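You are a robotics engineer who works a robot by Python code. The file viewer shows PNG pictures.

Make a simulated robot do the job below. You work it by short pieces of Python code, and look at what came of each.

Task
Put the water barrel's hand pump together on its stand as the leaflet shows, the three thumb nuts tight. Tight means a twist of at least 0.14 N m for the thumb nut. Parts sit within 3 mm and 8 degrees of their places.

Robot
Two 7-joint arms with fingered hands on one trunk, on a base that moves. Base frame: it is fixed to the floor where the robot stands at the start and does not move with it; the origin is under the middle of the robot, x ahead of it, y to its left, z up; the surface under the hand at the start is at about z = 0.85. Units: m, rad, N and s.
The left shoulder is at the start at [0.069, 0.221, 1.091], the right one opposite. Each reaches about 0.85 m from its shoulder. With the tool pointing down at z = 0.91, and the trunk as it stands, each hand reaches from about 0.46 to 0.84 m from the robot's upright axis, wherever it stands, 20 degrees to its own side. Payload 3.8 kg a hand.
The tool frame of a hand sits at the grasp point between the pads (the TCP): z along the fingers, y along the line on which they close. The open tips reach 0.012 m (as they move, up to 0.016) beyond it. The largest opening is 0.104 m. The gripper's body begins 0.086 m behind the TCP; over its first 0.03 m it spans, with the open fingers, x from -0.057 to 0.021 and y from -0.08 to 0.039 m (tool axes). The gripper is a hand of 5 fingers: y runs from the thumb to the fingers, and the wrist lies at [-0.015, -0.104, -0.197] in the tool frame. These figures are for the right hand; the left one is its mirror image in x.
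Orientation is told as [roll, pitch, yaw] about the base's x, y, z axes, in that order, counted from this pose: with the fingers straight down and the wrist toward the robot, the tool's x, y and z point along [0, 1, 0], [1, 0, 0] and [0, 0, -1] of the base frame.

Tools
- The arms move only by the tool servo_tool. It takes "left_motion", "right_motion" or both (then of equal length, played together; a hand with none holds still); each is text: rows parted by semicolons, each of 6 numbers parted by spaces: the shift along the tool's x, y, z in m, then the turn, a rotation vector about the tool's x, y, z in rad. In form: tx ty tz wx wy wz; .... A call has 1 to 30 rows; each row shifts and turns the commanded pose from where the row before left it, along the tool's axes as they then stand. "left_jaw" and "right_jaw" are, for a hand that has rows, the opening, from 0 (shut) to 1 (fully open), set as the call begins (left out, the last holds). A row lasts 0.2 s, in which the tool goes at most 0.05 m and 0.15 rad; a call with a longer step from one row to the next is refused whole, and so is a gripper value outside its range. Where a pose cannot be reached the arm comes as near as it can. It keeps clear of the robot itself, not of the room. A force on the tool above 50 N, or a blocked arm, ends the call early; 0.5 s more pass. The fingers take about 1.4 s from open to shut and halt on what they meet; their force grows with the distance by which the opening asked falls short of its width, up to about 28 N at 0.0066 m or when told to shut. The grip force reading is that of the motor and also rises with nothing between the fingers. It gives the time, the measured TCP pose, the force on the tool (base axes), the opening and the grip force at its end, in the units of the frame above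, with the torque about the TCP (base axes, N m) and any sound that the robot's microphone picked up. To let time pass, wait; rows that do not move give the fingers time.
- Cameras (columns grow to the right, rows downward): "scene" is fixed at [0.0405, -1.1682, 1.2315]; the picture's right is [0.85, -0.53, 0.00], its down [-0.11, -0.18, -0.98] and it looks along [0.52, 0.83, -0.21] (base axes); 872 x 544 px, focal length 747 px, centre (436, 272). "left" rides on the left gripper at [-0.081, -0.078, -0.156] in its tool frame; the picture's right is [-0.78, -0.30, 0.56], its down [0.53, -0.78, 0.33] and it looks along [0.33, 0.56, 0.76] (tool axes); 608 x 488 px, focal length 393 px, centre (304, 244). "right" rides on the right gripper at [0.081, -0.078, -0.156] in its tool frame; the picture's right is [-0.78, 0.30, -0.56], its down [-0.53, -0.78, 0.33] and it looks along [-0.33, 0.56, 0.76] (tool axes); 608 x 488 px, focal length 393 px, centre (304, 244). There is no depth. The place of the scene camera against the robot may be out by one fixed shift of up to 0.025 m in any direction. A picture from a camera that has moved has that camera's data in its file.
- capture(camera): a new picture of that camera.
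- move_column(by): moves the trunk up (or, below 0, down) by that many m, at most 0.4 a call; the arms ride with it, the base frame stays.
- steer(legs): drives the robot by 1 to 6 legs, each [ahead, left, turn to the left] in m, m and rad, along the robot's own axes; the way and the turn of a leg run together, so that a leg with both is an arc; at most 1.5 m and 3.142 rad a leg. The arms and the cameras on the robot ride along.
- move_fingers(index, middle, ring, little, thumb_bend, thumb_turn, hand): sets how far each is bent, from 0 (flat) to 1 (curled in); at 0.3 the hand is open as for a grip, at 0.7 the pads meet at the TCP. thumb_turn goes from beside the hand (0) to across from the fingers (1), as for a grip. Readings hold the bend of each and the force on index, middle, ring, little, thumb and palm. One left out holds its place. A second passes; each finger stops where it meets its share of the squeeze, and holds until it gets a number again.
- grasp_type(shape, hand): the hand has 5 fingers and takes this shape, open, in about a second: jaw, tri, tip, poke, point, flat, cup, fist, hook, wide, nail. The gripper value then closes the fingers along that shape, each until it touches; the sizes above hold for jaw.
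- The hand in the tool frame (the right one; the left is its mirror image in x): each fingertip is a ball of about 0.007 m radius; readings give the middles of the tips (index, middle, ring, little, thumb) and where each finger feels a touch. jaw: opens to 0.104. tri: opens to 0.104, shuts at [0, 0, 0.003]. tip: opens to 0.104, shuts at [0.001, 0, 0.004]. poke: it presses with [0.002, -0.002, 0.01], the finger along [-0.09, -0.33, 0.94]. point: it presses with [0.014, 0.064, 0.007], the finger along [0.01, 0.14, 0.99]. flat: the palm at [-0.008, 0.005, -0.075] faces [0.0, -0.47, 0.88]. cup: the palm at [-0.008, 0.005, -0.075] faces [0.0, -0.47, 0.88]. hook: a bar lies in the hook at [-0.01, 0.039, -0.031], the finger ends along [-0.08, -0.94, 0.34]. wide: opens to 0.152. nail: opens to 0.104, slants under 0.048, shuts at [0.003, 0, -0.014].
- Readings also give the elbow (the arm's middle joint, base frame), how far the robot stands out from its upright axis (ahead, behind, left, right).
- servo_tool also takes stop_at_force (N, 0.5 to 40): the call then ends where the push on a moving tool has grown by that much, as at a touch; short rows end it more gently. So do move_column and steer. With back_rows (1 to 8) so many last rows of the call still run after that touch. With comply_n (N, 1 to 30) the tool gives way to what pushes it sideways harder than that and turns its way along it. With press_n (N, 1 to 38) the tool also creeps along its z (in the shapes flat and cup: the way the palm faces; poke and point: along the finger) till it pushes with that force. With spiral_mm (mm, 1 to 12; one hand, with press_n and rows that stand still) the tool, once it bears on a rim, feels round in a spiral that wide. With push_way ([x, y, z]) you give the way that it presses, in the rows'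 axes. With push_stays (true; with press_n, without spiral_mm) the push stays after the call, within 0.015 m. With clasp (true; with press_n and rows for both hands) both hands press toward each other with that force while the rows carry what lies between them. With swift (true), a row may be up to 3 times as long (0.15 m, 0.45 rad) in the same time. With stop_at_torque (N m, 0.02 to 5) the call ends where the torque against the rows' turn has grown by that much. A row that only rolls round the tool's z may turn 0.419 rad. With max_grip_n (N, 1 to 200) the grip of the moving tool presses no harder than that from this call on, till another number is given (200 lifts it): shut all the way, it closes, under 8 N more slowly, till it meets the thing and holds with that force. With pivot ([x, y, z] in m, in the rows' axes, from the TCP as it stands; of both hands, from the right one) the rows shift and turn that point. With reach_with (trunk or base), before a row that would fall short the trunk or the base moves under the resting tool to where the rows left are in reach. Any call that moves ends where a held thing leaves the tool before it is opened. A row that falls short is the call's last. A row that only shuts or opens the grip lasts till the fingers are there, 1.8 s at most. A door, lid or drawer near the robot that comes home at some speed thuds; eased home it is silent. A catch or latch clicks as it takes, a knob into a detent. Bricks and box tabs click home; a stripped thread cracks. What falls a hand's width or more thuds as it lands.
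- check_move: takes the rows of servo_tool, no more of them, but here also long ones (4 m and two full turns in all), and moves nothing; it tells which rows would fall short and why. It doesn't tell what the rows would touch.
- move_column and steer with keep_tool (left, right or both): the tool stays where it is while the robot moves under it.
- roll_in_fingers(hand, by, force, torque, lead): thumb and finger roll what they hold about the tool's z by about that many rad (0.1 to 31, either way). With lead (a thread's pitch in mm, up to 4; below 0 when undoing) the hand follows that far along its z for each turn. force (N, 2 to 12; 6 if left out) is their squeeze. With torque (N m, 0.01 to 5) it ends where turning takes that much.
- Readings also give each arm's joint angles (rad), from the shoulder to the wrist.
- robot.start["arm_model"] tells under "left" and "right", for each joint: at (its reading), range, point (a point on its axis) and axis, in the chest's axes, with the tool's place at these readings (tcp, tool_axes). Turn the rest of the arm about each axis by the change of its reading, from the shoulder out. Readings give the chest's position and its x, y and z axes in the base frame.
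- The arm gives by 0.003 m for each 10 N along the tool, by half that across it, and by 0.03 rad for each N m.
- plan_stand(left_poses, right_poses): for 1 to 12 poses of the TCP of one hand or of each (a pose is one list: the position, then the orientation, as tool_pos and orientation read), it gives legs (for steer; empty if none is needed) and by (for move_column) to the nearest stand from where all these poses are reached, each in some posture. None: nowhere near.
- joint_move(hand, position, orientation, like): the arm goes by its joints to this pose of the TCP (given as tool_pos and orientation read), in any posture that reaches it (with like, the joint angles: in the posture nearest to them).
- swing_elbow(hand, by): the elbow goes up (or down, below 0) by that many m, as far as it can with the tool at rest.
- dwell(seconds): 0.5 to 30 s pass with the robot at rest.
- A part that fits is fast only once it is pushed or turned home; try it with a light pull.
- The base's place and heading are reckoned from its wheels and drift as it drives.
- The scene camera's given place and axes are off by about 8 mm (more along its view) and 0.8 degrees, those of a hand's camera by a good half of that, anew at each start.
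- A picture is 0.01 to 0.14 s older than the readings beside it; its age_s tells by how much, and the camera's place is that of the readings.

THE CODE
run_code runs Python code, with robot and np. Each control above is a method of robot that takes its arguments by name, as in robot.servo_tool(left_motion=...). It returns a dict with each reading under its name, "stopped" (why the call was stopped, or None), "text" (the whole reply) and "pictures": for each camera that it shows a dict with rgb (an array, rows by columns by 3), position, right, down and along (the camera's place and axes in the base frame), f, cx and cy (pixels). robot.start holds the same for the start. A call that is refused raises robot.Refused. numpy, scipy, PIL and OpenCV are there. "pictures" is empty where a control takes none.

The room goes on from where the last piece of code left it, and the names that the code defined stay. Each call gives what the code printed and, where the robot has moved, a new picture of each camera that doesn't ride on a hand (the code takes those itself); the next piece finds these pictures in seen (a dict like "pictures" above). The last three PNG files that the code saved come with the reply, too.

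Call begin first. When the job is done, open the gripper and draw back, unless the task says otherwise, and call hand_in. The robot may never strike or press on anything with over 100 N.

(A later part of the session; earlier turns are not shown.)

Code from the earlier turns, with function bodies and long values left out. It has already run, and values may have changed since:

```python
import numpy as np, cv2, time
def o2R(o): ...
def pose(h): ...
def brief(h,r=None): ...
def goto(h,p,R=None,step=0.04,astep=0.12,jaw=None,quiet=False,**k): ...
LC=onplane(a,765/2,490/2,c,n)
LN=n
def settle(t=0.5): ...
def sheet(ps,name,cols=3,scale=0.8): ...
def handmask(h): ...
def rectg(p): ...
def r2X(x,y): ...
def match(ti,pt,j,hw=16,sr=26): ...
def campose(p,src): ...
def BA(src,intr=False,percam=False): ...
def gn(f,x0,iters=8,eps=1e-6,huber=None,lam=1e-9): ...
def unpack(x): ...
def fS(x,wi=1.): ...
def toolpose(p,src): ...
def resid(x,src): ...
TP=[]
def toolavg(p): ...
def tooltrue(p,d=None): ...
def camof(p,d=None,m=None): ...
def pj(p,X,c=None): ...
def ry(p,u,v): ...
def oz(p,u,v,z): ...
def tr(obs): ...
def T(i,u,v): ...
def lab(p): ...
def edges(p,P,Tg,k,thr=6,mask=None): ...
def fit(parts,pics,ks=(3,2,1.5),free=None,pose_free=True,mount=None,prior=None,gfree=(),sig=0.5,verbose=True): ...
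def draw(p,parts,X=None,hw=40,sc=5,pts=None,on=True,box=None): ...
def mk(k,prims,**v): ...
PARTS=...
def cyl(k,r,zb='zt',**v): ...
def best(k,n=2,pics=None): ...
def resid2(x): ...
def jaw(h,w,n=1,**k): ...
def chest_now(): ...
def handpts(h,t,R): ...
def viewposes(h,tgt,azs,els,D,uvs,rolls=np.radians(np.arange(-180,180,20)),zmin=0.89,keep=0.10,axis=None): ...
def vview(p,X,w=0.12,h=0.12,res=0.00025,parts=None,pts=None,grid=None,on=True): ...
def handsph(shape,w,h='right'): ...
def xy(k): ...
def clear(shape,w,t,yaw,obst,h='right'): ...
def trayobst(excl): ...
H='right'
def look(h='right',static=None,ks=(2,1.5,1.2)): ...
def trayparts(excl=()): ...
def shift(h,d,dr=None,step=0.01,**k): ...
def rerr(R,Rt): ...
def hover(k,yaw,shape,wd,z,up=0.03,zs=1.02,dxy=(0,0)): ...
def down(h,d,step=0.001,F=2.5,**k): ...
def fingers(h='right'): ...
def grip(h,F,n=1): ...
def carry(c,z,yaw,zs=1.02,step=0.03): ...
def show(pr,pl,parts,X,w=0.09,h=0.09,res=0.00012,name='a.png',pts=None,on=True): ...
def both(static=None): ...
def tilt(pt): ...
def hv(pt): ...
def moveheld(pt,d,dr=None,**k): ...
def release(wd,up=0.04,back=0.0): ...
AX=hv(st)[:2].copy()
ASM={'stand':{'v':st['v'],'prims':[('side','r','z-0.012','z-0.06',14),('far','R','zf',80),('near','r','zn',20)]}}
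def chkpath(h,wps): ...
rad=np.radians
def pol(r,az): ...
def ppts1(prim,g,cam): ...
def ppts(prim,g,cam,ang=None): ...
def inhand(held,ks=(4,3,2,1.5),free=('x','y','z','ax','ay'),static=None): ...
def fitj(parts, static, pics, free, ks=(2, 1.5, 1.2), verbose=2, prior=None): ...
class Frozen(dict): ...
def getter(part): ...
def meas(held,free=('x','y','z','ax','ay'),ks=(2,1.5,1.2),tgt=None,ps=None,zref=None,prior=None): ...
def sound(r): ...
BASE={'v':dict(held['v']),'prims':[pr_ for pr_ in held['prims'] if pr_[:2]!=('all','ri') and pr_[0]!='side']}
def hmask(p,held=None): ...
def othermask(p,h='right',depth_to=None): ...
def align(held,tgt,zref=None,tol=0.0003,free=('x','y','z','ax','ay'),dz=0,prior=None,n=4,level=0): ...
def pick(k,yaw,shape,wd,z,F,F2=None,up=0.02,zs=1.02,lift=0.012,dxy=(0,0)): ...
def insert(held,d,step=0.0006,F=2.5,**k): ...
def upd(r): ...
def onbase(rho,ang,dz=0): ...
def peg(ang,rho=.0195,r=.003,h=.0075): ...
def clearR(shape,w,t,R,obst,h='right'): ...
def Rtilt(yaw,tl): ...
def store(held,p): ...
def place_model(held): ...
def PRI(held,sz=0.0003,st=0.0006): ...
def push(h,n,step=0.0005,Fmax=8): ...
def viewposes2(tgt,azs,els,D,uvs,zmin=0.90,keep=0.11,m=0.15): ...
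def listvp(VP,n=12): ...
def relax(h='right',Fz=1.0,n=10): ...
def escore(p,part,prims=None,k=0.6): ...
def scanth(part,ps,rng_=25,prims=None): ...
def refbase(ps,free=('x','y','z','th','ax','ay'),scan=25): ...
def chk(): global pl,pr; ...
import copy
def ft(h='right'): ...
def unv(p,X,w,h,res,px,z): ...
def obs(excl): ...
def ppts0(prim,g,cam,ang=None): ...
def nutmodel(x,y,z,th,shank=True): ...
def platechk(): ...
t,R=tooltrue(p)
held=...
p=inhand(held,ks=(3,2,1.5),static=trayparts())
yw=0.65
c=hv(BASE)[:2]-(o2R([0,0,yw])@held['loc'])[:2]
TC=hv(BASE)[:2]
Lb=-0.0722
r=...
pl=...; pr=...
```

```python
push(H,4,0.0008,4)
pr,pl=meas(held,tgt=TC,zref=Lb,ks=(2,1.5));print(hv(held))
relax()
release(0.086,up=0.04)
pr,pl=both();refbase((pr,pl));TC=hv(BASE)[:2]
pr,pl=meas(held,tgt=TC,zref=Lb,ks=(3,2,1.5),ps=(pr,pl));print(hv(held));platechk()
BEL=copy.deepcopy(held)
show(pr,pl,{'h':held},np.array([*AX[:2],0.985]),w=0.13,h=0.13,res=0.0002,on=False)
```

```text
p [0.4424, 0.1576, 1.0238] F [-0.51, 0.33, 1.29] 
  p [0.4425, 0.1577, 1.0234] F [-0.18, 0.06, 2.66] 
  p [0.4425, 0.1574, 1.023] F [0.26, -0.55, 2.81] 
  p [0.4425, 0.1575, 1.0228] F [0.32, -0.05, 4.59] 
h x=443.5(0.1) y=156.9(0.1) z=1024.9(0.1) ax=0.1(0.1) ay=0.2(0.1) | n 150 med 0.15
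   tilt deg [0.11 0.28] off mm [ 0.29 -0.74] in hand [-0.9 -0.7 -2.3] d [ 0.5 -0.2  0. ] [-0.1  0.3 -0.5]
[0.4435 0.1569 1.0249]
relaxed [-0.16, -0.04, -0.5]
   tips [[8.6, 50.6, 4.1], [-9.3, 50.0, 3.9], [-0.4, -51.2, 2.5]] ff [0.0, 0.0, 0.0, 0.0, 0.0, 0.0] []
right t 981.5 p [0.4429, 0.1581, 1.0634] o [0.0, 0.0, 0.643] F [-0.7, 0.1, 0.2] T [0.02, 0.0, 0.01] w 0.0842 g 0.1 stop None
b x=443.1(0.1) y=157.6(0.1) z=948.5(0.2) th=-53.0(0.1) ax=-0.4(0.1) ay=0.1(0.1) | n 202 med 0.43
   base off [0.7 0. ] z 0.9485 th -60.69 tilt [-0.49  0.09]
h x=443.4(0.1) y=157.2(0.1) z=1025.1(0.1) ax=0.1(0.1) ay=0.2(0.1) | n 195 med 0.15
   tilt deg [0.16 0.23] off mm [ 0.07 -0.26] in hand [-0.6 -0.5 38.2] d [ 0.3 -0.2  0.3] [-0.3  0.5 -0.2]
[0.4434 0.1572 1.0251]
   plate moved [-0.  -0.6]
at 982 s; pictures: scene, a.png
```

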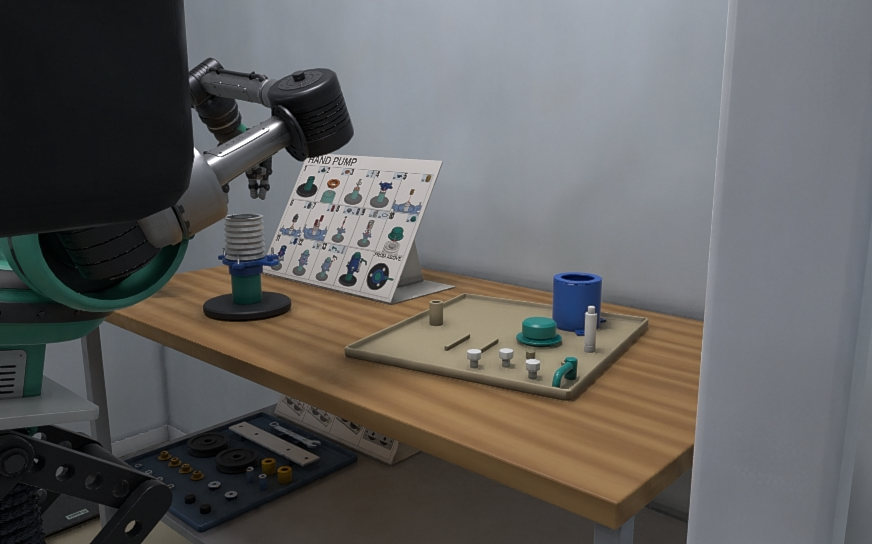

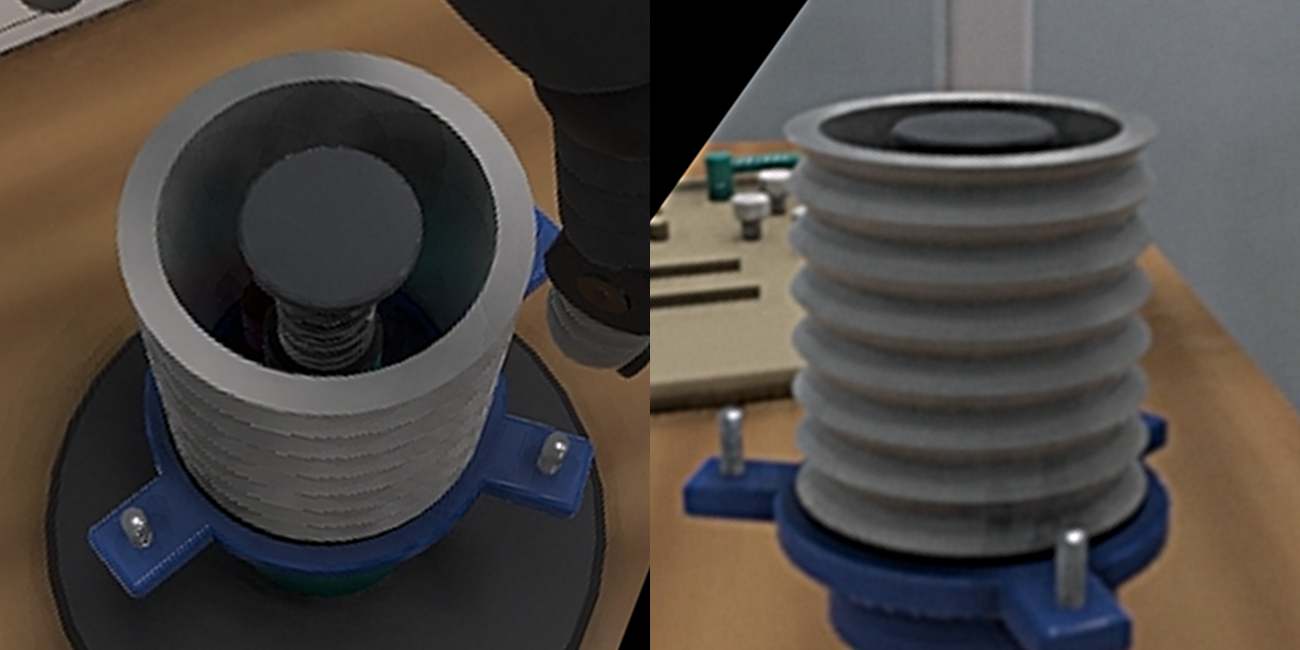

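```python
t,R=pose(H)
goto(H,[*t[:2],1.08],R,step=0.015,quiet=True)
for yw in(0.0,0.3,0.6,0.9): print(yw,clear('tri',0.068,[*xy('button'),0.885],yw,obs(['button'])))
p=hover('button',0.6,'tri',0.068,0.885,up=0.03,zs=1.04)
B=PARTS['button']
sheet([vview(p,[*xy('button'),0.875],0.11,0.11,0.00016,{'s':B}),vview(seen['scene'] if 'id' in seen['scene'] else p,[*xy('button'),0.875],0.11,0.11,0.00016,{})],'a.png',2,1)
```

```text
0.0 (np.float64(0.017776087601820013), 'riser')
0.3 (np.float64(0.02156606301160173), 'housing')
0.6 (np.float64(0.021250392957414405), 'housing')
0.9 (np.float64(0.025825415419849066), 'housing')
right t 985.5 p [0.7718, -0.2891, 1.0759] o [0.008, 0.003, 0.608] F [-0.5, 1.2, -0.4] T [0.0, 0.03, -0.01] w 0.0667 g 0.1 stop None
   err [ 0.0019  0.0027 -0.0047] ang 0.012
hover err mm [-1.48  0.14 -2.22] mrad [4.9 1.5 1.2] d [-0.8 -0.2 -0.3  0.4  0.2 -0.6]
hover err mm [-0.32  0.2   0.39] mrad [-4.2  7.   1.7] d [ 0.   0.5  0.3  0.4 -0.3 -0. ]
hover err mm [ 0.38 -0.37 -0.06] mrad [-1.5 -5.5  2.2] d [ 0.4 -0.1  0.   0.2 -0.1 -0.2]
right t 990.4 p [0.7695, -0.2914, 0.9154] o [0.004, 0.004, 0.598] F [0.8, 0.8, -0.5] T [0.0, -0.01, -0.01] w 0.0667 g 0.1 stop None
at 990 s; pictures: scene, a.png
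```

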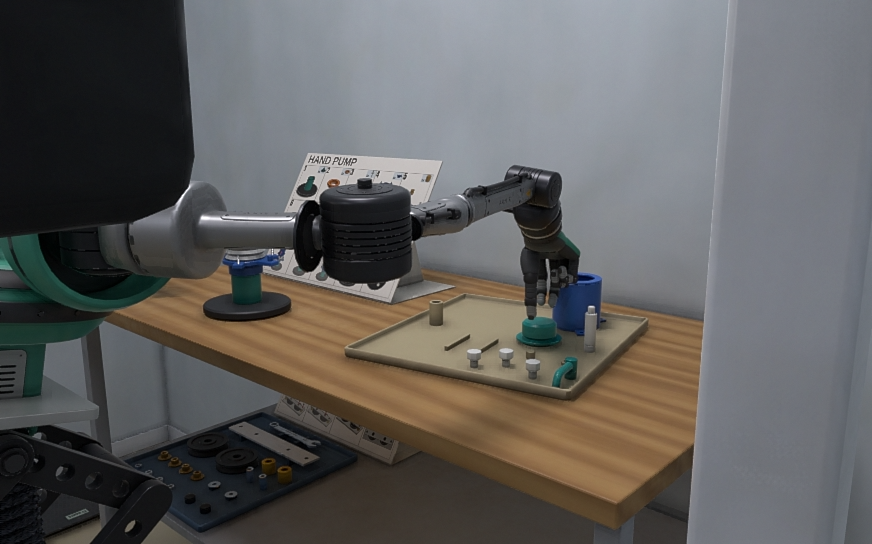

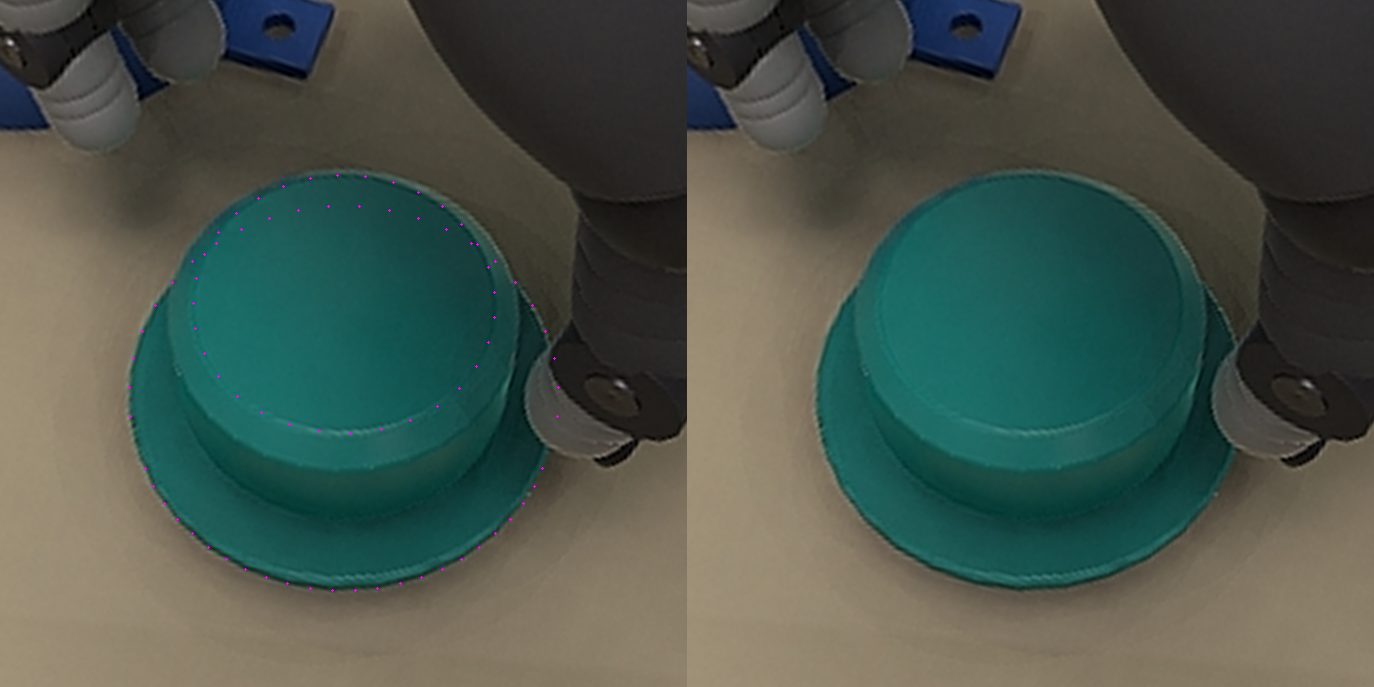

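```python
ok=pick('button',0.6,'tri',0.068,0.883,5,F2=8,up=0.022,zs=0.9,lift=0.012)
p=look(H,trayparts());t,R=tooltrue(p);brief(H)
held={'v':dict(x=xy('button')[0],y=xy('button')[1],z=t[2]+0.006,ax=0,ay=0,r2=0.0229,r=0.0269,R=0.036,hf=0.027,T=0.0025,rk=0.0283,L=0.0335),
      'prims':[('near','r2','z',32),('far','r2','z',32),('far','R','z-hf',48),('near','R','z-hf-T',48),('side','r','z-0.006','z-0.016',5)]}
p=inhand(held,ks=(3,2,1.5),static=trayparts())
store(held,p)
yw=0.65;c=hv(BEL)[:2]-(o2R([0,0,yw])@held['loc'])[:2]
r=carry(c,1.066,yw,zs=1.085)
place_model(held);fingers()
ASM['bel']=BEL
pr,pl=both();TB=hv(BEL)[:2]
pr,pl=meas(held,tgt=TB,zref=-0.033,ks=(3,2,1.5),ps=(pr,pl));print(hv(held))
show(pr,pl,{'h':held},np.array([*AX[:2],1.035]),w=0.12,h=0.11,res=0.00018)
```

```text
hover err mm [0.21 0.14 0.62] mrad [2.6 1.9 0.7] d [ 0.3  0.4  0.2  0.3 -0.  -0.1]
right t 992.0 p [0.769, -0.2926, 0.904] o [-0.004, -0.001, 0.6] F [-0.3, -0.2, 0.6] T [-0.01, -0.02, 0.0] w 0.0667 g 0.1 stop None
at grasp err [-0.71  0.15 -0.51]
at grasp err [0.15 0.36 0.42]
right t 998.0 p [0.7689, -0.2918, 0.8822] o [-0.004, -0.001, 0.6] F [-0.1, 0.0, -0.2] T [0.03, -0.03, -0.02] w 0.0478 g 4.6 stop None
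   tips [[9.6, 30.3, 3.6], [-9.2, 31.2, 4.2], [-0.1, -32.9, 3.3]] ff [2.6, 1.9, 0.1, 0.0, 4.8, 0.0] [('right_touch', [[0.0064, 0.0267, 0.0045], [-0.0077, 0.0264, 0.0036], None, None, [0.0004, -0.0274, 0.0031]])]
right t 999.6 p [0.7689, -0.292, 0.8822] o [-0.004, 0.0, 0.6] F [-0.4, -0.3, 0.0] T [-0.03, 0.03, -0.01] w 0.047 g 8.0 stop None
   tips [[9.6, 30.3, 3.6], [-9.2, 31.2, 4.2], [-0.4, -32.0, 2.7]] ff [3.9, 3.8, 0.0, 0.0, 7.7, 0.0] [('right_touch', [[0.0067, 0.0262, 0.0038], [-0.0073, 0.0265, 0.0034], None, None, [-0.0009, -0.0277, 0.0032]])]
   tips [[9.6, 30.3, 3.6], [-8.9, 30.3, 3.2], [0.5, -32.3, 3.4]] ff [4.0, 3.6, 0.0, 0.1, 7.5, 0.1] [('right_touch', [[0.0072, 0.0252, 0.0038], [-0.0073, 0.0263, 0.0034], None, None, [0.0009, -0.0272, 0.003]])]
right t 1001.8 p [0.7693, -0.2912, 0.8947] o [-0.004, -0.001, 0.6] F [0.3, 0.0, 0.4] T [-0.02, -0.02, 0.01] w 0.047 g 7.4 stop None
in hand mm [-0.5  0.9 -4.8] tilt [ 0.5 -0. ] th 0.0
right t 1009.9 p [0.4419, 0.1568, 1.0893] o [0.007, -0.002, 0.653] F [-0.2, -0.5, -1.2] T [0.04, 0.01, -0.01] w 0.047 g 8.6 stop None
   err [-0.0005 -0.0003  0.0043] ang 0.008
right t 1011.7 p [0.4425, 0.1566, 1.0643] o [0.001, -0.002, 0.653] F [-0.2, 0.4, -0.1] T [-0.03, -0.01, 0.01] w 0.0475 g 7.8 stop None
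   tips [[9.2, 32.3, 4.3], [-8.2, 30.1, 4.3], [1.1, -32.3, 3.1]] ff [4.0, 3.8, 0.0, 0.1, 7.6, 0.1] [('right_touch', [[0.0068, 0.026, 0.0041], [-0.0082, 0.0259, 0.0041], None, None, [0.001, -0.0273, 0.0032]])]
h x=443.5(0.1) y=157.6(0.1) z=1068.8(0.1) ax=-0.6(0.1) ay=-0.1(0.2) | n 89 med 0.47
   tilt deg [-0.65 -0.16] off mm [0.19 0.02] in hand [-0.4  1.5 -4.4] d [-0.2  0.7 -0.3] [-0.5  0.4 -0.2]
[0.4435 0.1576 1.0688]
at 1012 s; pictures: scene, a.png
```

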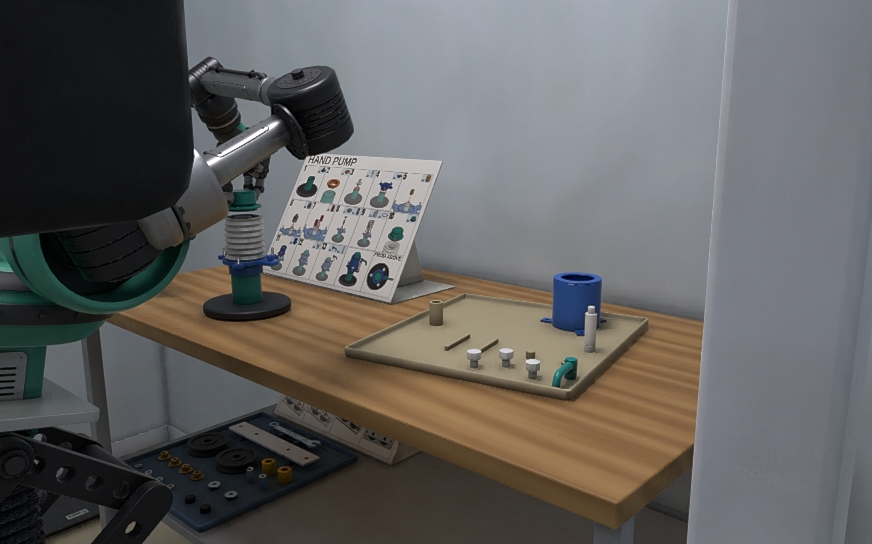

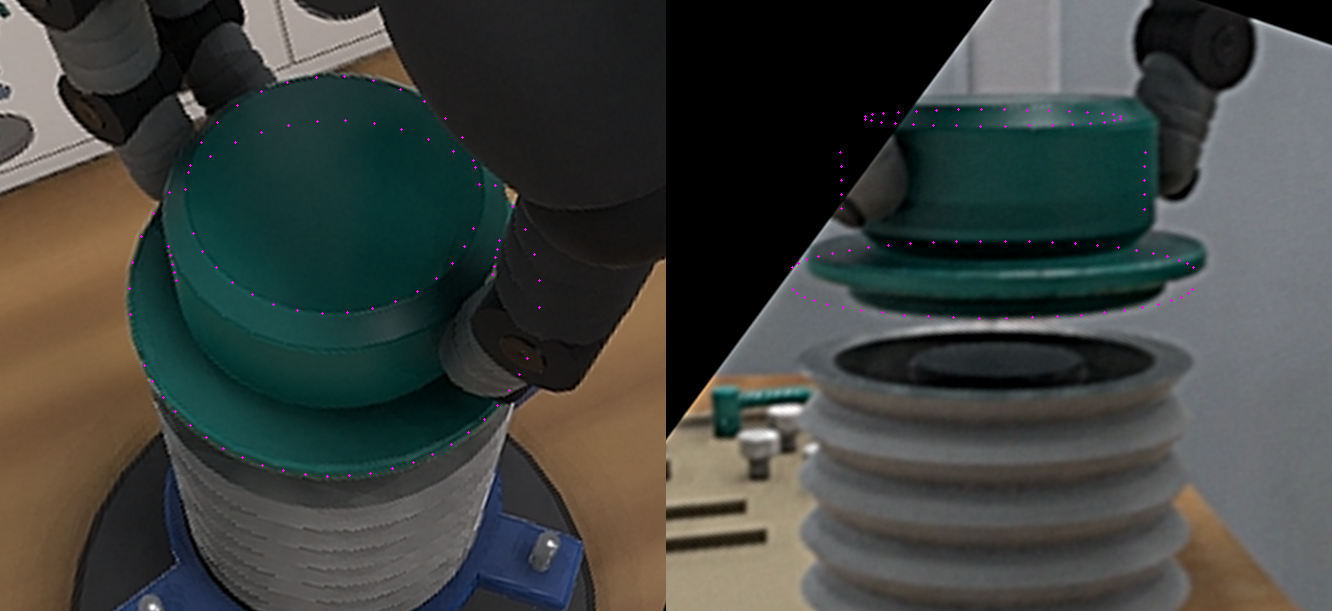

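```python
C_=camof(pr)[0];d=C_-hv(held);d/=np.linalg.norm(d)
for n,v_ in zip('xyz',d*0.004): held['v'][n]+=v_
held['v'].update(hf=0.0268,T=0.003,L=0.0345)
held['prims']=[('near','r2','z',32),('far','r2','z',32),('far','R','z-hf',48),('near','R','z-hf-T',48),('side','r','z-0.006','z-0.02',6),('near','rk','z-L',30)]
fit({'h':held},[pr,pl],ks=(3,2),pose_free=False,free=('x','y','z','ax','ay','hf','L'),verbose=2)
fitj({'h':held},ASM,[pr,pl],('x','y','z','ax','ay','hf','L','T','rk','r','r2'))
pr,pl=meas(held,tgt=TB,zref=-0.034,ks=(2,1.5),ps=(pr,pl));print(hv(held))
show(pr,pl,{'h':held,'b':BEL},np.array([*AX[:2],1.035]),w=0.12,h=0.11,res=0.00018)
```

```text
h        x=441.6(0.1) y=157.5(0.1) z=1072.0(0.1) ax=-0.5(0.1) ay=0.4(0.1) r2=22.9 r=26.9 R=36.0 hf=26.3(0.1) T=3.0 rk=28.3 L=34.1(0.1) | n 130 med 0.28
h x=441.7(0.1) y=157.4(0.1) z=1071.9(0.1) ax=-0.4(0.2) ay=0.5(0.1) r2=23.0(0.1) r=27.2(0.1) hf=26.3(0.1) T=3.2(0.2) rk=27.2(0.4) L=34.5(0.2) | n 123 med 0.19
h x=441.7(0.1) y=157.4(0.1) z=1071.9(0.1) ax=-0.4(0.1) ay=0.5(0.1) | n 122 med 0.19
   tilt deg [-0.49  0.52] off mm [-2.04 -0.08] in hand [ 0.5  0.1 -7.2] d [-0.3  0.7  0.1] [-0.5  0.3 -0.3]
[0.4417 0.1574 1.0719]
at 1012 s; pictures: a.png
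```

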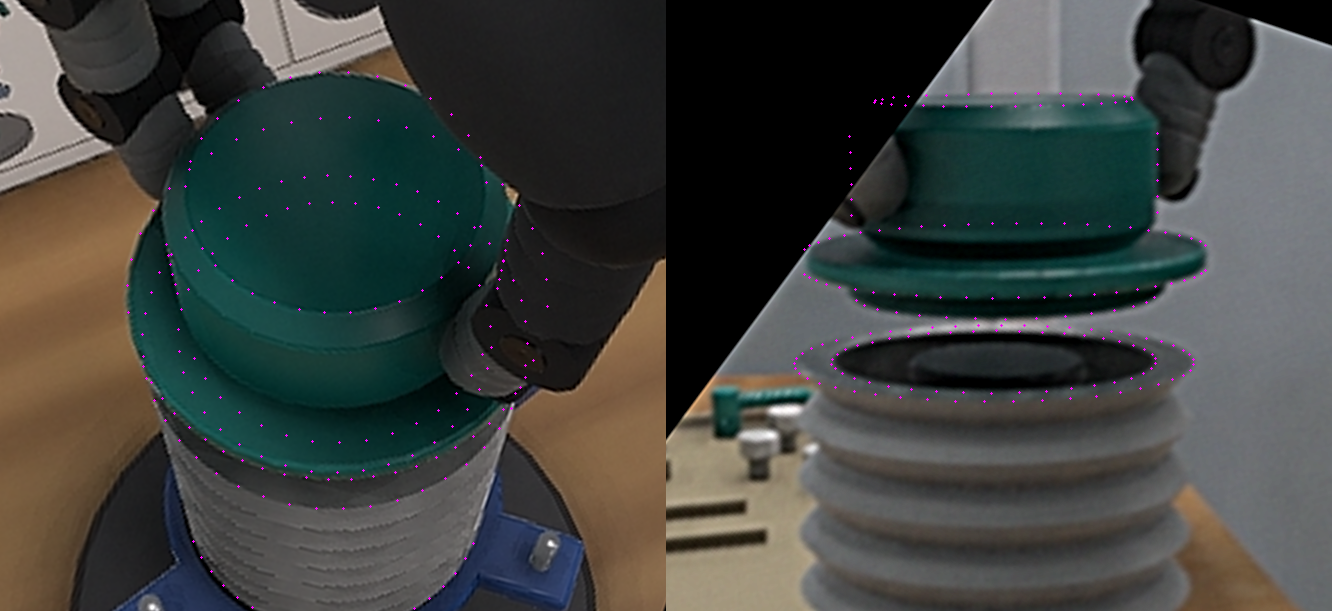

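```python
ASM['bel']={'v':BEL['v'],'prims':[('near','r','z-L',40)]}
held['v']['rk']=0.028;held['prims']=[q for q in held['prims'] if q[:2]!=('far','R')]+[('far','R','z-hf',48)]
pr,pl=align(held,TB,zref=-0.034,dz=-0.007,tol=0.0004)
print(hv(held))
held['prims']=[q for q in held['prims'] if q[1]!='rk']
w=insert(held,0.014,step=0.0008,F=2.2)
pr,pl=meas(held,tgt=TB,zref=-0.034,ks=(3,2,1.5));print(hv(held))
show(pr,pl,{'h':held},np.array([*AX[:2],1.03]),w=0.12,h=0.11,res=0.00018)
```

```text
h x=444.7(0.1) y=156.9(0.1) z=1065.2(0.1) ax=-0.0(0.1) ay=0.2(0.1) | n 122 med 0.27
   tilt deg [-0.05  0.23] off mm [ 1.11 -0.32] in hand [ 0.3  0.  -6.7] d [-0.6  0.4 -0.2] [-0.3  0.3 -0.2]
h x=443.6(0.1) y=157.1(0.1) z=1065.3(0.1) ax=-0.0(0.1) ay=0.2(0.1) | n 121 med 0.23
   tilt deg [-0.04  0.23] off mm [-0.01 -0.05] in hand [ 0.3 -0.  -6.9] d [-0.6 -0.3  0.2] [-0.3  0.3 -0.2]
[0.4436 0.1571 1.0653]
right t 1018.5 p [0.4424, 0.1557, 1.048] o [0.001, -0.002, 0.652] F [0.7, 0.0, -0.4] T [-0.01, 0.03, 0.02] w 0.0471 g 8.3 stop None
   tips [[8.6, 30.3, 3.5], [-9.1, 30.3, 3.2], [-0.4, -32.0, 3.5]] ff [3.9, 4.0, 0.1, 0.0, 7.6, 0.0] [('right_touch', [[0.0068, 0.0254, 0.0041], [-0.0077, 0.0245, 0.0032], None, None, [0.0002, -0.0268, 0.0034]])]
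went 10.3 mm [] stopped
h x=443.4(0.1) y=157.0(0.1) z=1055.1(0.1) ax=-0.3(0.1) ay=0.1(0.1) | n 119 med 0.21
   tilt deg [-0.35  0.14] off mm [-0.16 -0.34] in hand [ 0.2 -0.4 -6.9] d [0.1 0.4 0.2] [-0.3  0.3 -0.4]
[0.4434 0.157  1.0551]
at 1018 s; pictures: scene, a.png
```

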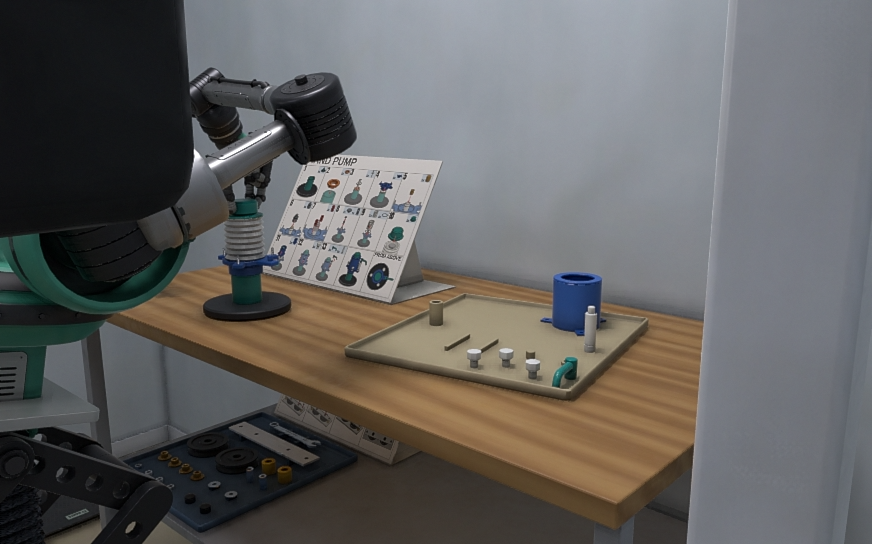

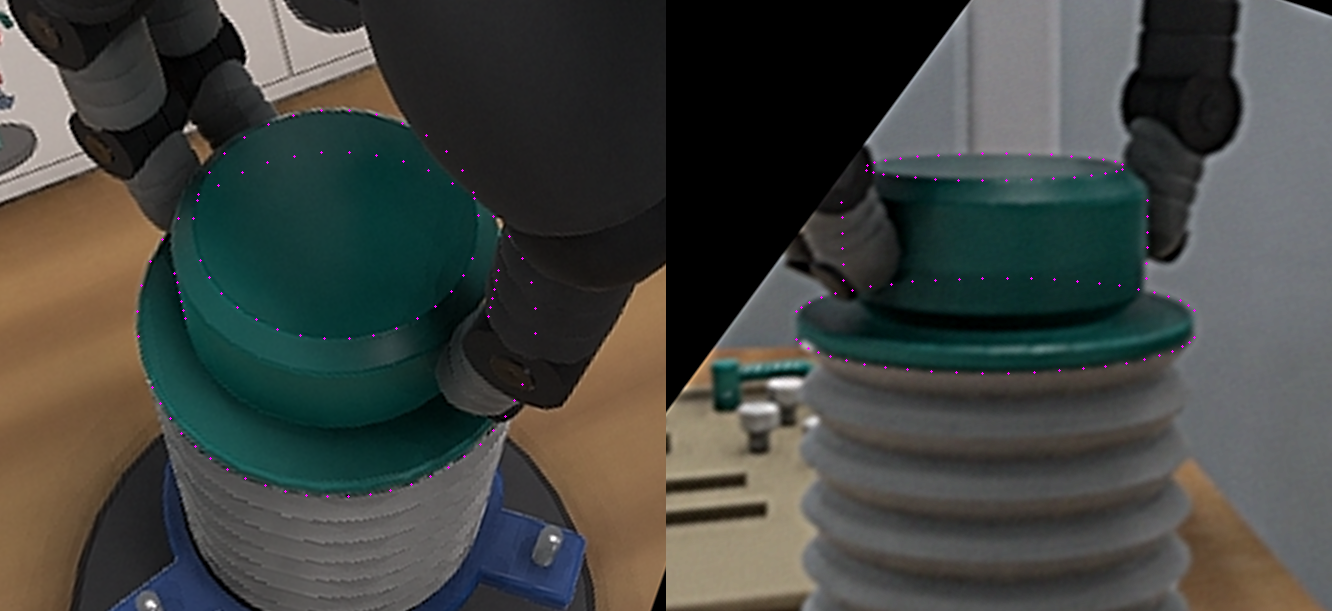

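```python
push(H,5,0.0008,3.5)
pr,pl=meas(held,tgt=TB,zref=-0.034,ks=(2,1.5));print(hv(held))
relax()
release(0.068,up=0.035)
pr,pl=both();refbase((pr,pl));TC=hv(BASE)[:2]
pr,pl=meas(held,tgt=TC,zref=-0.03,ks=(2,1.5),ps=(pr,pl));print(hv(held))
BUT=copy.deepcopy(held)
show(pr,pl,{'h':held},np.array([*AX[:2],1.0]),w=0.14,h=0.15,res=0.00022,on=False,name='b.png')
hc=xy('housing')
for yw in(-0.6,-0.3,0.0,0.3):
    print(yw,clear('tri',0.096,[*hc,0.935],yw,obs(['housing'])),chkpath(H,[([0.7,-0.1,1.09],[0,0,yw]),([*hc,1.0],[0,0,yw]),([*hc,0.933],[0,0,yw]),([*hc,0.96],[0,0,yw]),([0.8,-0.2,1.0],[0,0,yw]),([0.7,-0.1,1.15],[0,0,yw])]))
```

```text
p [0.4425, 0.1558, 1.0476] F [0.06, -0.4, 1.99] 
  p [0.4424, 0.1558, 1.0476] F [0.19, -0.4, 2.61] 
  p [0.4436, 0.1566, 1.047] F [0.14, -0.16, 4.69] 
h x=443.4(0.1) y=156.9(0.1) z=1055.0(0.1) ax=-0.1(0.1) ay=0.2(0.1) | n 121 med 0.21
   tilt deg [-0.13  0.21] off mm [-0.14 -0.33] in hand [ 0.2 -0.5 -7.7] d [-0.   0.1  0.5] [-0.3  0.3 -0.3]
[0.4434 0.1569 1.055 ]
relaxed [0.2, -0.12, -0.03]
   tips [[9.2, 42.1, 4.0], [-8.9, 41.1, 3.3], [-1.3, -41.7, 2.7]] ff [0.0, 0.0, 0.0, 0.0, 0.1, 0.0] []
right t 1028.7 p [0.444, 0.1566, 1.0827] o [0.001, -0.002, 0.652] F [0.1, -0.1, -0.4] T [-0.02, 0.04, 0.01] w 0.0684 g 0.0 stop None
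b x=443.2(0.1) y=157.6(0.1) z=948.5(0.2) th=-52.9(0.1) ax=-0.5(0.1) ay=0.2(0.1) | n 197 med 0.43
   base off [ 0.84 -0.01] z 0.9485 th -60.60 tilt [-0.59  0.18]
h x=443.6(0.1) y=157.3(0.1) z=1055.0(0.1) ax=-0.1(0.1) ay=0.2(0.1) | n 139 med 0.28
   tilt deg [-0.08  0.2 ] off mm [ 0.27 -0.35] in hand [ 0.7 -0.5 27.9] d [0.1 0.3 0.3] [-0.2  0.6 -0.3]
[0.4436 0.1573 1.055 ]
-0.6 (np.float64(0.09171785567387358), 'riser') right hand would fall short: row 5, 6, 7 (row 5: the arm is stretched; short by 0.028 m and 0.0 rad; another posture of the arm reaches the last pose; with reach_with the robot looks for a place from which the rows are in reach)
-0.3 (np.float64(0.09364594016566119), 'riser') right hand would fall short: row 4 (row 4: the arm is stretched; short by 0.005 m and 0.0 rad; another posture of the arm reaches the last pose; with reach_with the robot looks for a place from which the rows are in reach)
0.0 (np.float64(0.09946007733045653), 'riser') every row is in reach
0.3 (np.float64(0.08505563993711596), 'riser') right hand would fall short: row 4, 5, 6 (row 4: the arm is stretched; short by 0.015 m and 0.0 rad; another posture of the arm reaches the last pose; with reach_with the robot looks for a place from which the rows are in reach)
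at 1029 s; pictures: scene, b.png
```

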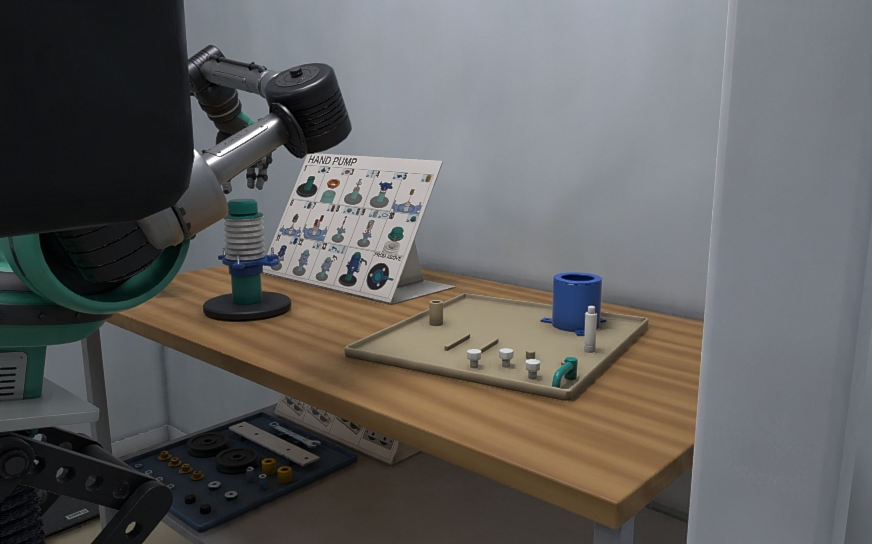

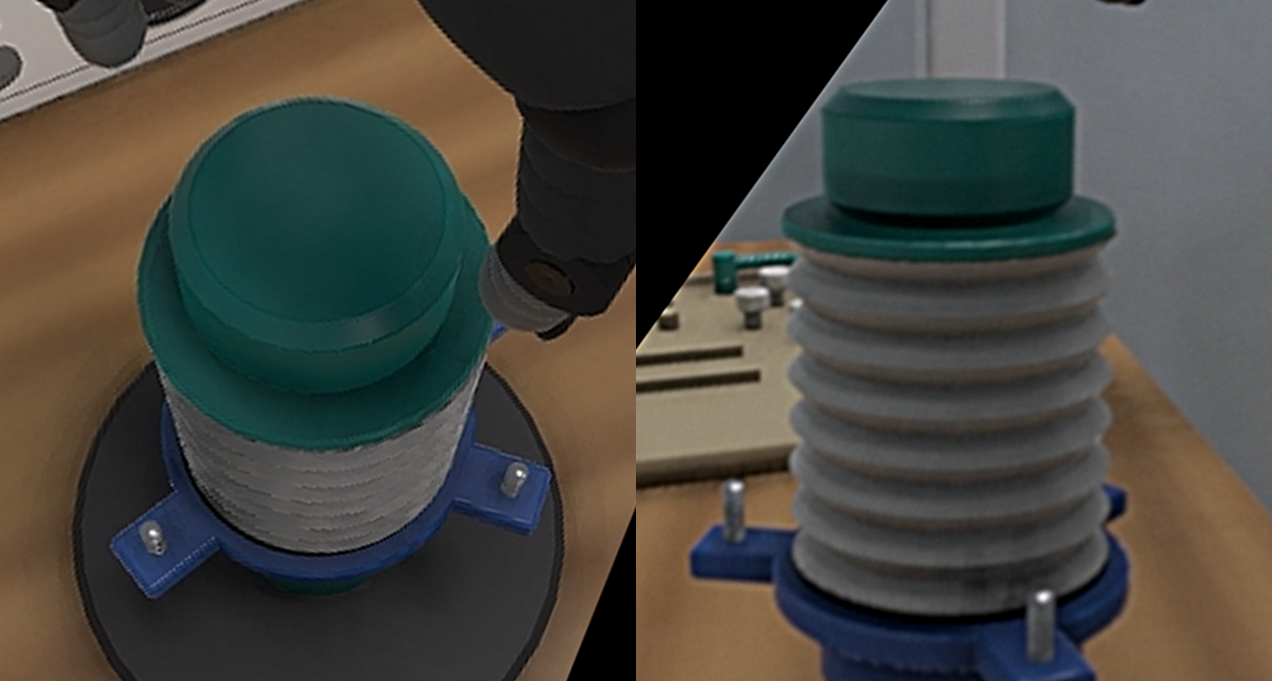

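```python
yw=-0.05
wp=[([0.6,0.0,1.09],[0,0,0.3]),([0.8,-0.2,1.01],[0,0,yw]),([*hc,0.98],[0,0,yw]),([*hc,0.933],[0,0,yw]),([*hc,0.96],[0,0,yw]),([0.8,-0.2,1.0],[0,0,yw]),([0.62,-0.02,1.155],[0,0,yw]),([*AX[:2],1.155],[0,0,yw]),([*AX[:2],1.03],[0,0,yw])]
print(chkpath(H,wp))
t,R=pose(H);goto(H,[*t[:2],1.095],R,step=0.015,quiet=True)
goto(H,*wp[0],quiet=True,jaw=0.098/0.104);goto(H,*wp[1],quiet=True);goto(H,*wp[2],step=0.02,quiet=True)
p=hover('housing',yw,'tri',0.098,0.938,up=0.025,zs=0.97)
Hs=PARTS['housing']
sheet([vview(p,[*hc,0.9],0.15,0.16,0.00018,{'s':Hs})],'a.png',1,1)
```

```text
every row is in reach
hover err mm [-0.45  0.92  0.02] mrad [ 4.8  5.6 -4.5] d [ 1.   0.2 -0.5  0.3  0.1 -0. ]
hover err mm [-0.04  0.21  1.06] mrad [-1.1 -2.7 -4.6] d [-0.1  0.1 -0.9  0.   0.1  0. ]
right t 1038.4 p [0.8796, -0.2547, 0.963] o [0.001, 0.004, -0.047] F [0.2, -1.0, -0.7] T [0.02, 0.0, 0.01] w 0.094 g 0.0 stop None
at 1038 s; pictures: scene, a.png
```

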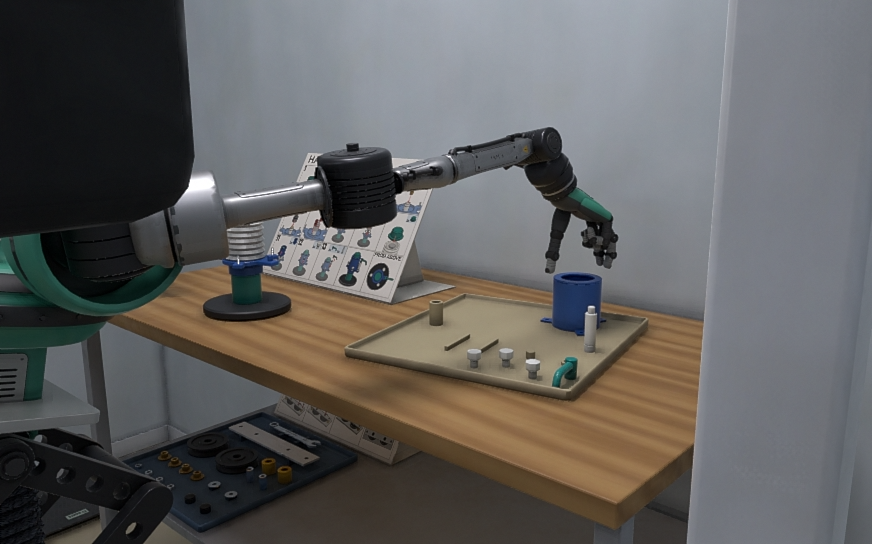

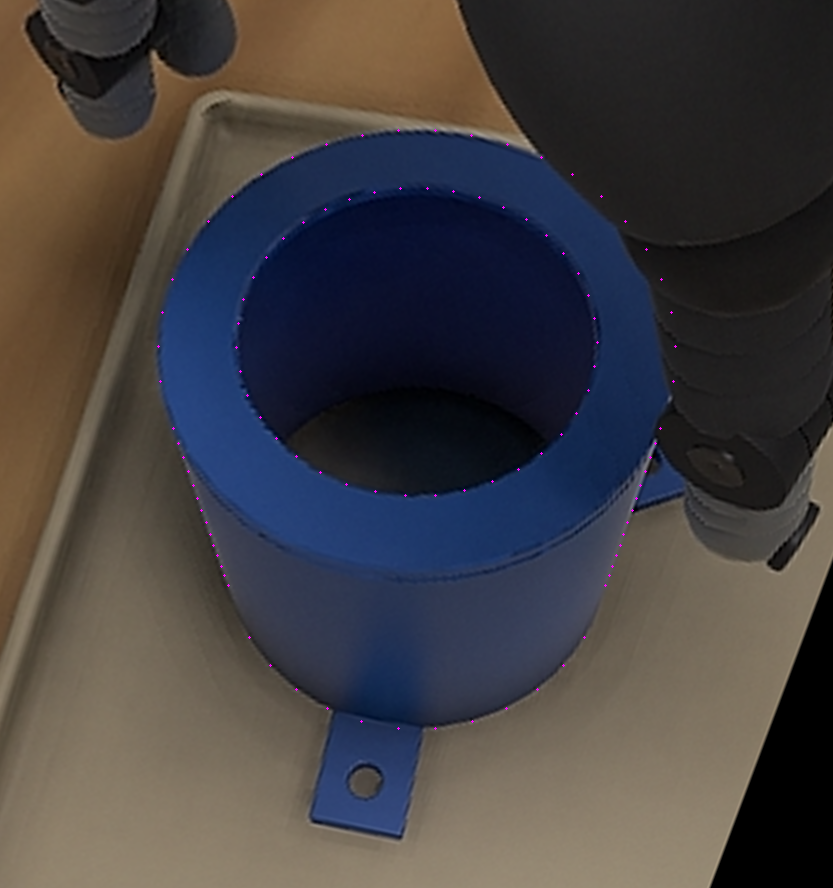

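```python
def housemodel(x,y,z,th):
    pr_=[('far','r','z',48),('all','ri','z',40),('side','r','z-0.004','z-L+0.012',14),('near','r','z-L',30)]
    for a in(0,120,240): pr_+=[('arm',a,0.044,'Ra','wa','z-L+ha','z-L'),('at',a,'Rs',('all','rh','z-L+ha',8))]
    return {'v':dict(x=x,y=y,z=z,th=th*.05,ax=0,ay=0,r=0.0399,ri=0.0278,L=0.0826,Ra=0.061,wa=0.009,ha=0.003,Rs=0.052,rh=0.0033),'prims':pr_}
held=housemodel(*hc,0.9381,rad(-1))
tps=[q for q in TP if (lambda uv:20<uv[0]<590 and 20<uv[1]<470)(pj(q,np.array([[*hc,0.86]]))[0])]
print(len(tps))
fit({'h':held},[p]+tps,ks=(3,2,1.5),pose_free=False,free=('x','y','z','th','L','Ra','wa','ha','Rs','rh'),verbose=2)
sheet([vview(p,[*hc,0.89],0.15,0.16,0.00022,{'s':held})],'b.png',1,1)
ok=pick('housing',yw,'tri',0.098,0.937,5,F2=13,up=0.018,zs=0.95,lift=0.012)
p=look(H,trayparts());t,R=tooltrue(p);brief(H)
held['v']['z']=t[2]+0.001
p=inhand(held,ks=(3,2,1.5),static=trayparts(),free=('x','y','z','ax','ay','th'))
sheet([vview(p,hv(held)-[0,0,.045],0.15,0.16,0.00022,{'s':held})],'a.png',1,1)
```

```text
11
h        x=880.4(0.0) y=-254.2(0.0) z=938.0(0.1) th=-1.2(0.0) ax=0.0 ay=0.0 r=39.9 ri=27.8 L=82.9(0.1) Ra=60.9(0.1) wa=9.0(0.1) ha=2.9(0.2) Rs=52.0(0.1) rh=3.1(0.1) | n 966 med 0.17
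hover err mm [-1.11 -0.32  0.31] mrad [-3.9  0.1 -1.5] d [-0.3  0.2 -1.   0.1 -0.  -0. ]
hover err mm [ 0.09  0.28 -0.42] mrad [ 0.3  8.1 -1.8] d [ 0.4 -0.5 -0.4  0.   0.2 -0. ]
hover err mm [-0.05 -0.01  0.16] mrad [ 3.7 -5.1 -1.1] d [ 0.5  0.2 -0.5  0.1 -0.1 -0. ]
right t 1042.7 p [0.8803, -0.2541, 0.9549] o [-0.004, 0.005, -0.049] F [0.4, 0.2, 0.0] T [-0.01, 0.0, -0.01] w 0.094 g 0.1 stop None
at grasp err [-0.18  0.13 -0.15]
right t 1047.2 p [0.8799, -0.2548, 0.9371] o [-0.004, 0.003, -0.05] F [0.6, -0.2, -0.7] T [0.01, -0.04, -0.02] w 0.0758 g 5.3 stop None
   tips [[9.0, 44.7, 4.0], [-8.9, 44.7, 4.0], [0.3, -44.8, 3.1]] ff [2.0, 2.2, 0.1, 0.0, 4.4, 0.0] [('right_touch', [[0.0074, 0.0404, 0.0036], [-0.0089, 0.0389, 0.0041], None, None, [-0.0009, -0.0404, 0.0003]])]
right t 1049.0 p [0.88, -0.2549, 0.9368] o [-0.004, 0.003, -0.05] F [0.0, -1.2, -0.1] T [-0.03, -0.04, 0.03] w 0.0718 g 13.2 stop None
   tips [[8.0, 44.0, 4.6], [-9.2, 44.5, 4.1], [-1.0, -44.1, 3.0]] ff [6.8, 6.3, 0.0, 0.1, 13.1, 0.1] [('right_touch', [[0.0076, 0.0393, 0.0045], [-0.0097, 0.0384, 0.0039], None, None, [-0.0002, -0.0393, 0.0003]])]
   tips [[8.0, 44.0, 4.6], [-9.2, 44.5, 4.1], [-1.0, -44.1, 3.0]] ff [6.5, 6.2, 0.1, 0.1, 13.0, 0.1] [('right_touch', [[0.0073, 0.0389, 0.0045], [-0.0094, 0.0389, 0.0041], None, None, [0.0002, -0.0389, 0.001]])]
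right t 1051.4 p [0.88, -0.2538, 0.9482] o [-0.004, 0.005, -0.049] F [-0.3, 0.5, -0.5] T [0.0, 0.01, -0.02] w 0.0715 g 13.2 stop None
in hand mm [-0.7 -0.2 -1.4] tilt [-0.1  0.2] th -1.2
at 1051 s; pictures: scene, b.png, a.png
```

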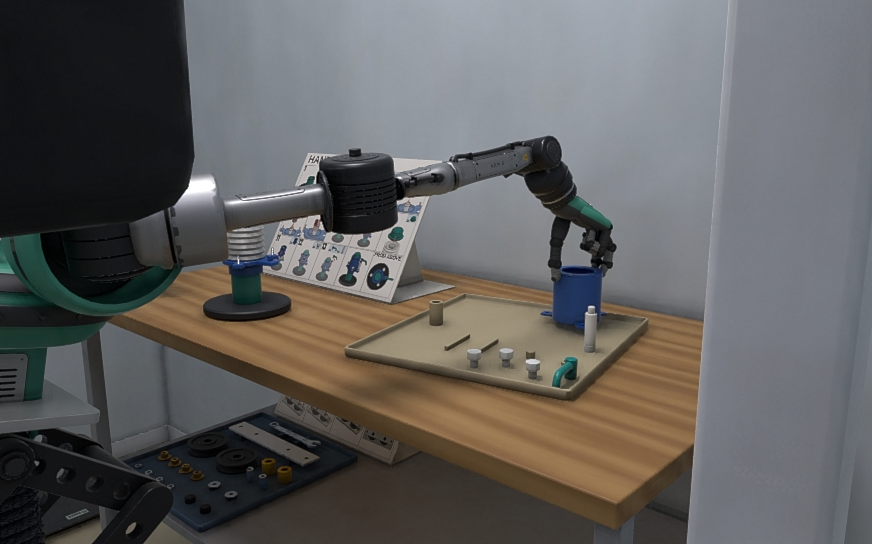

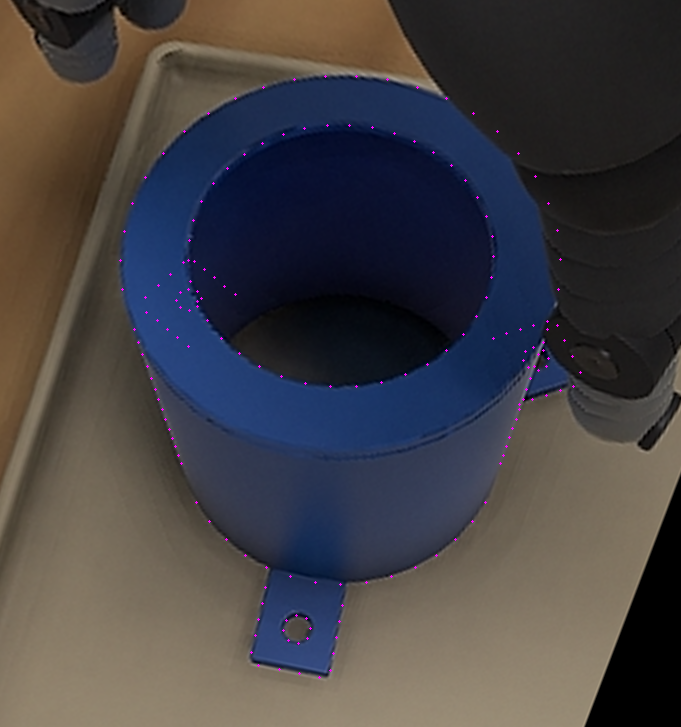

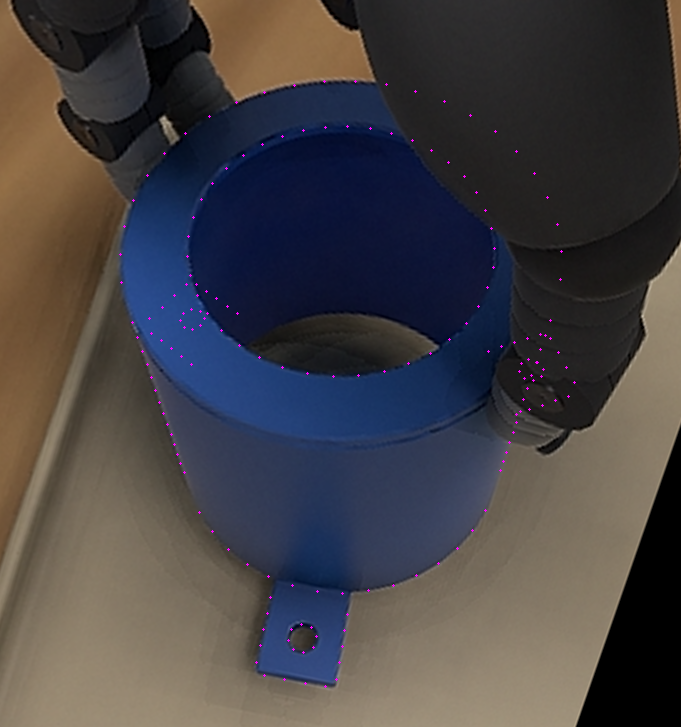

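```python
store(held,p);held['thl']=held['v']['th']/.05-(-0.049)
print(LC,LN)
for q_ in([0.8,-0.2,1.0],[0.7,-0.12,1.08],[0.6,-0.04,1.155],[*AX[:2],1.155]): print(q_,((np.array(q_)-LC)@LN).round(3),(np.array(q_)-LC).round(3))
r=goto(H,[*pose(H)[0][:2],0.965],None,step=0.005,quiet=True)
r=goto(H,[0.8,-0.21,1.0],[0,0,yw],step=0.02,quiet=True)
r=goto(H,[0.6,-0.06,1.158],[0,0,yw],step=0.025,quiet=True);settle();fingers();brief(H)
c=hv(BUT)[:2]-(o2R([0,0,yw])@held['loc'])[:2]
r=goto(H,[*c,1.158],[0,0,yw],step=0.02,quiet=True,stop_at_force=4);settle();brief(H);fingers()
place_model(held)
pr,pl=both();refbase((pr,pl));TC=hv(BASE)[:2];TB=hv(BUT)[:2]
pr,pl=meas(held,tgt=TB,zref=-0.083,ks=(3,2,1.5),ps=(pr,pl),free=('x','y','z','ax','ay','th'));print(hv(held))
show(pr,pl,{'h':held,'b':BUT},np.array([*AX[:2],1.06]),w=0.15,h=0.18,res=0.00024)
```

```text
[0.6991 0.27   0.9721] [-0.8302 -0.2398  0.5032]
[0.8, -0.2, 1.0] 0.043 [ 0.101 -0.47   0.028]
[0.7, -0.12, 1.08] 0.147 [ 0.001 -0.39   0.108]
[0.6, -0.04, 1.155] 0.249 [-0.099 -0.31   0.183]
[np.float64(0.4423851784615625), np.float64(0.15762395440635943), 1.155] 0.332 [-0.257 -0.112  0.183]
   tips [[8.0, 44.0, 4.6], [-9.2, 44.5, 4.1], [-1.0, -44.1, 3.0]] ff [6.5, 6.2, 0.0, 0.0, 13.0, 0.0] [('right_touch', [[0.0073, 0.0393, 0.0041], [-0.0095, 0.0406, 0.0039], None, None, [0.0007, -0.0384, 0.0022]])]
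right t 1057.4 p [0.6008, -0.0598, 1.1562] o [0.002, 0.001, -0.053] F [0.1, 0.0, -0.9] T [0.0, -0.01, -0.01] w 0.0716 g 13.5 stop None
right t 1069.1 p [0.4425, 0.1591, 1.1589] o [0.002, 0.001, -0.053] F [-1.0, -0.8, -0.8] T [0.03, 0.07, 0.0] w 0.0721 g 12.6 stop None
   tips [[8.0, 44.0, 4.6], [-7.9, 44.4, 4.0], [1.2, -44.1, 2.3]] ff [6.2, 6.5, 0.0, 0.0, 12.7, 0.0] [('right_touch', [[0.0073, 0.0404, 0.0039], [-0.0085, 0.04, 0.004], None, None, [0.0005, -0.0398, 0.002]])]
b x=443.1(0.1) y=157.6(0.2) z=948.5(0.2) th=-52.8(0.1) ax=-0.4(0.1) ay=0.1(0.1) | n 186 med 0.41
   base off [ 0.71 -0.04] z 0.9485 th -60.46 tilt [-0.49  0.14]
h x=443.7(0.2) y=157.9(0.2) z=1159.3(0.2) th=0.3(0.2) ax=1.4(0.1) ay=-0.0(0.1) | n 119 med 0.26
   tilt deg [ 1.66 -0.01] off mm [0.09 2.97] in hand [-0.5  0.2 -1.1] d [-0.  -0.1 -0.5] [-0.7  0.6  0. ]
[0.4437 0.1579 1.1593]
at 1069 s; pictures: scene, a.png
```

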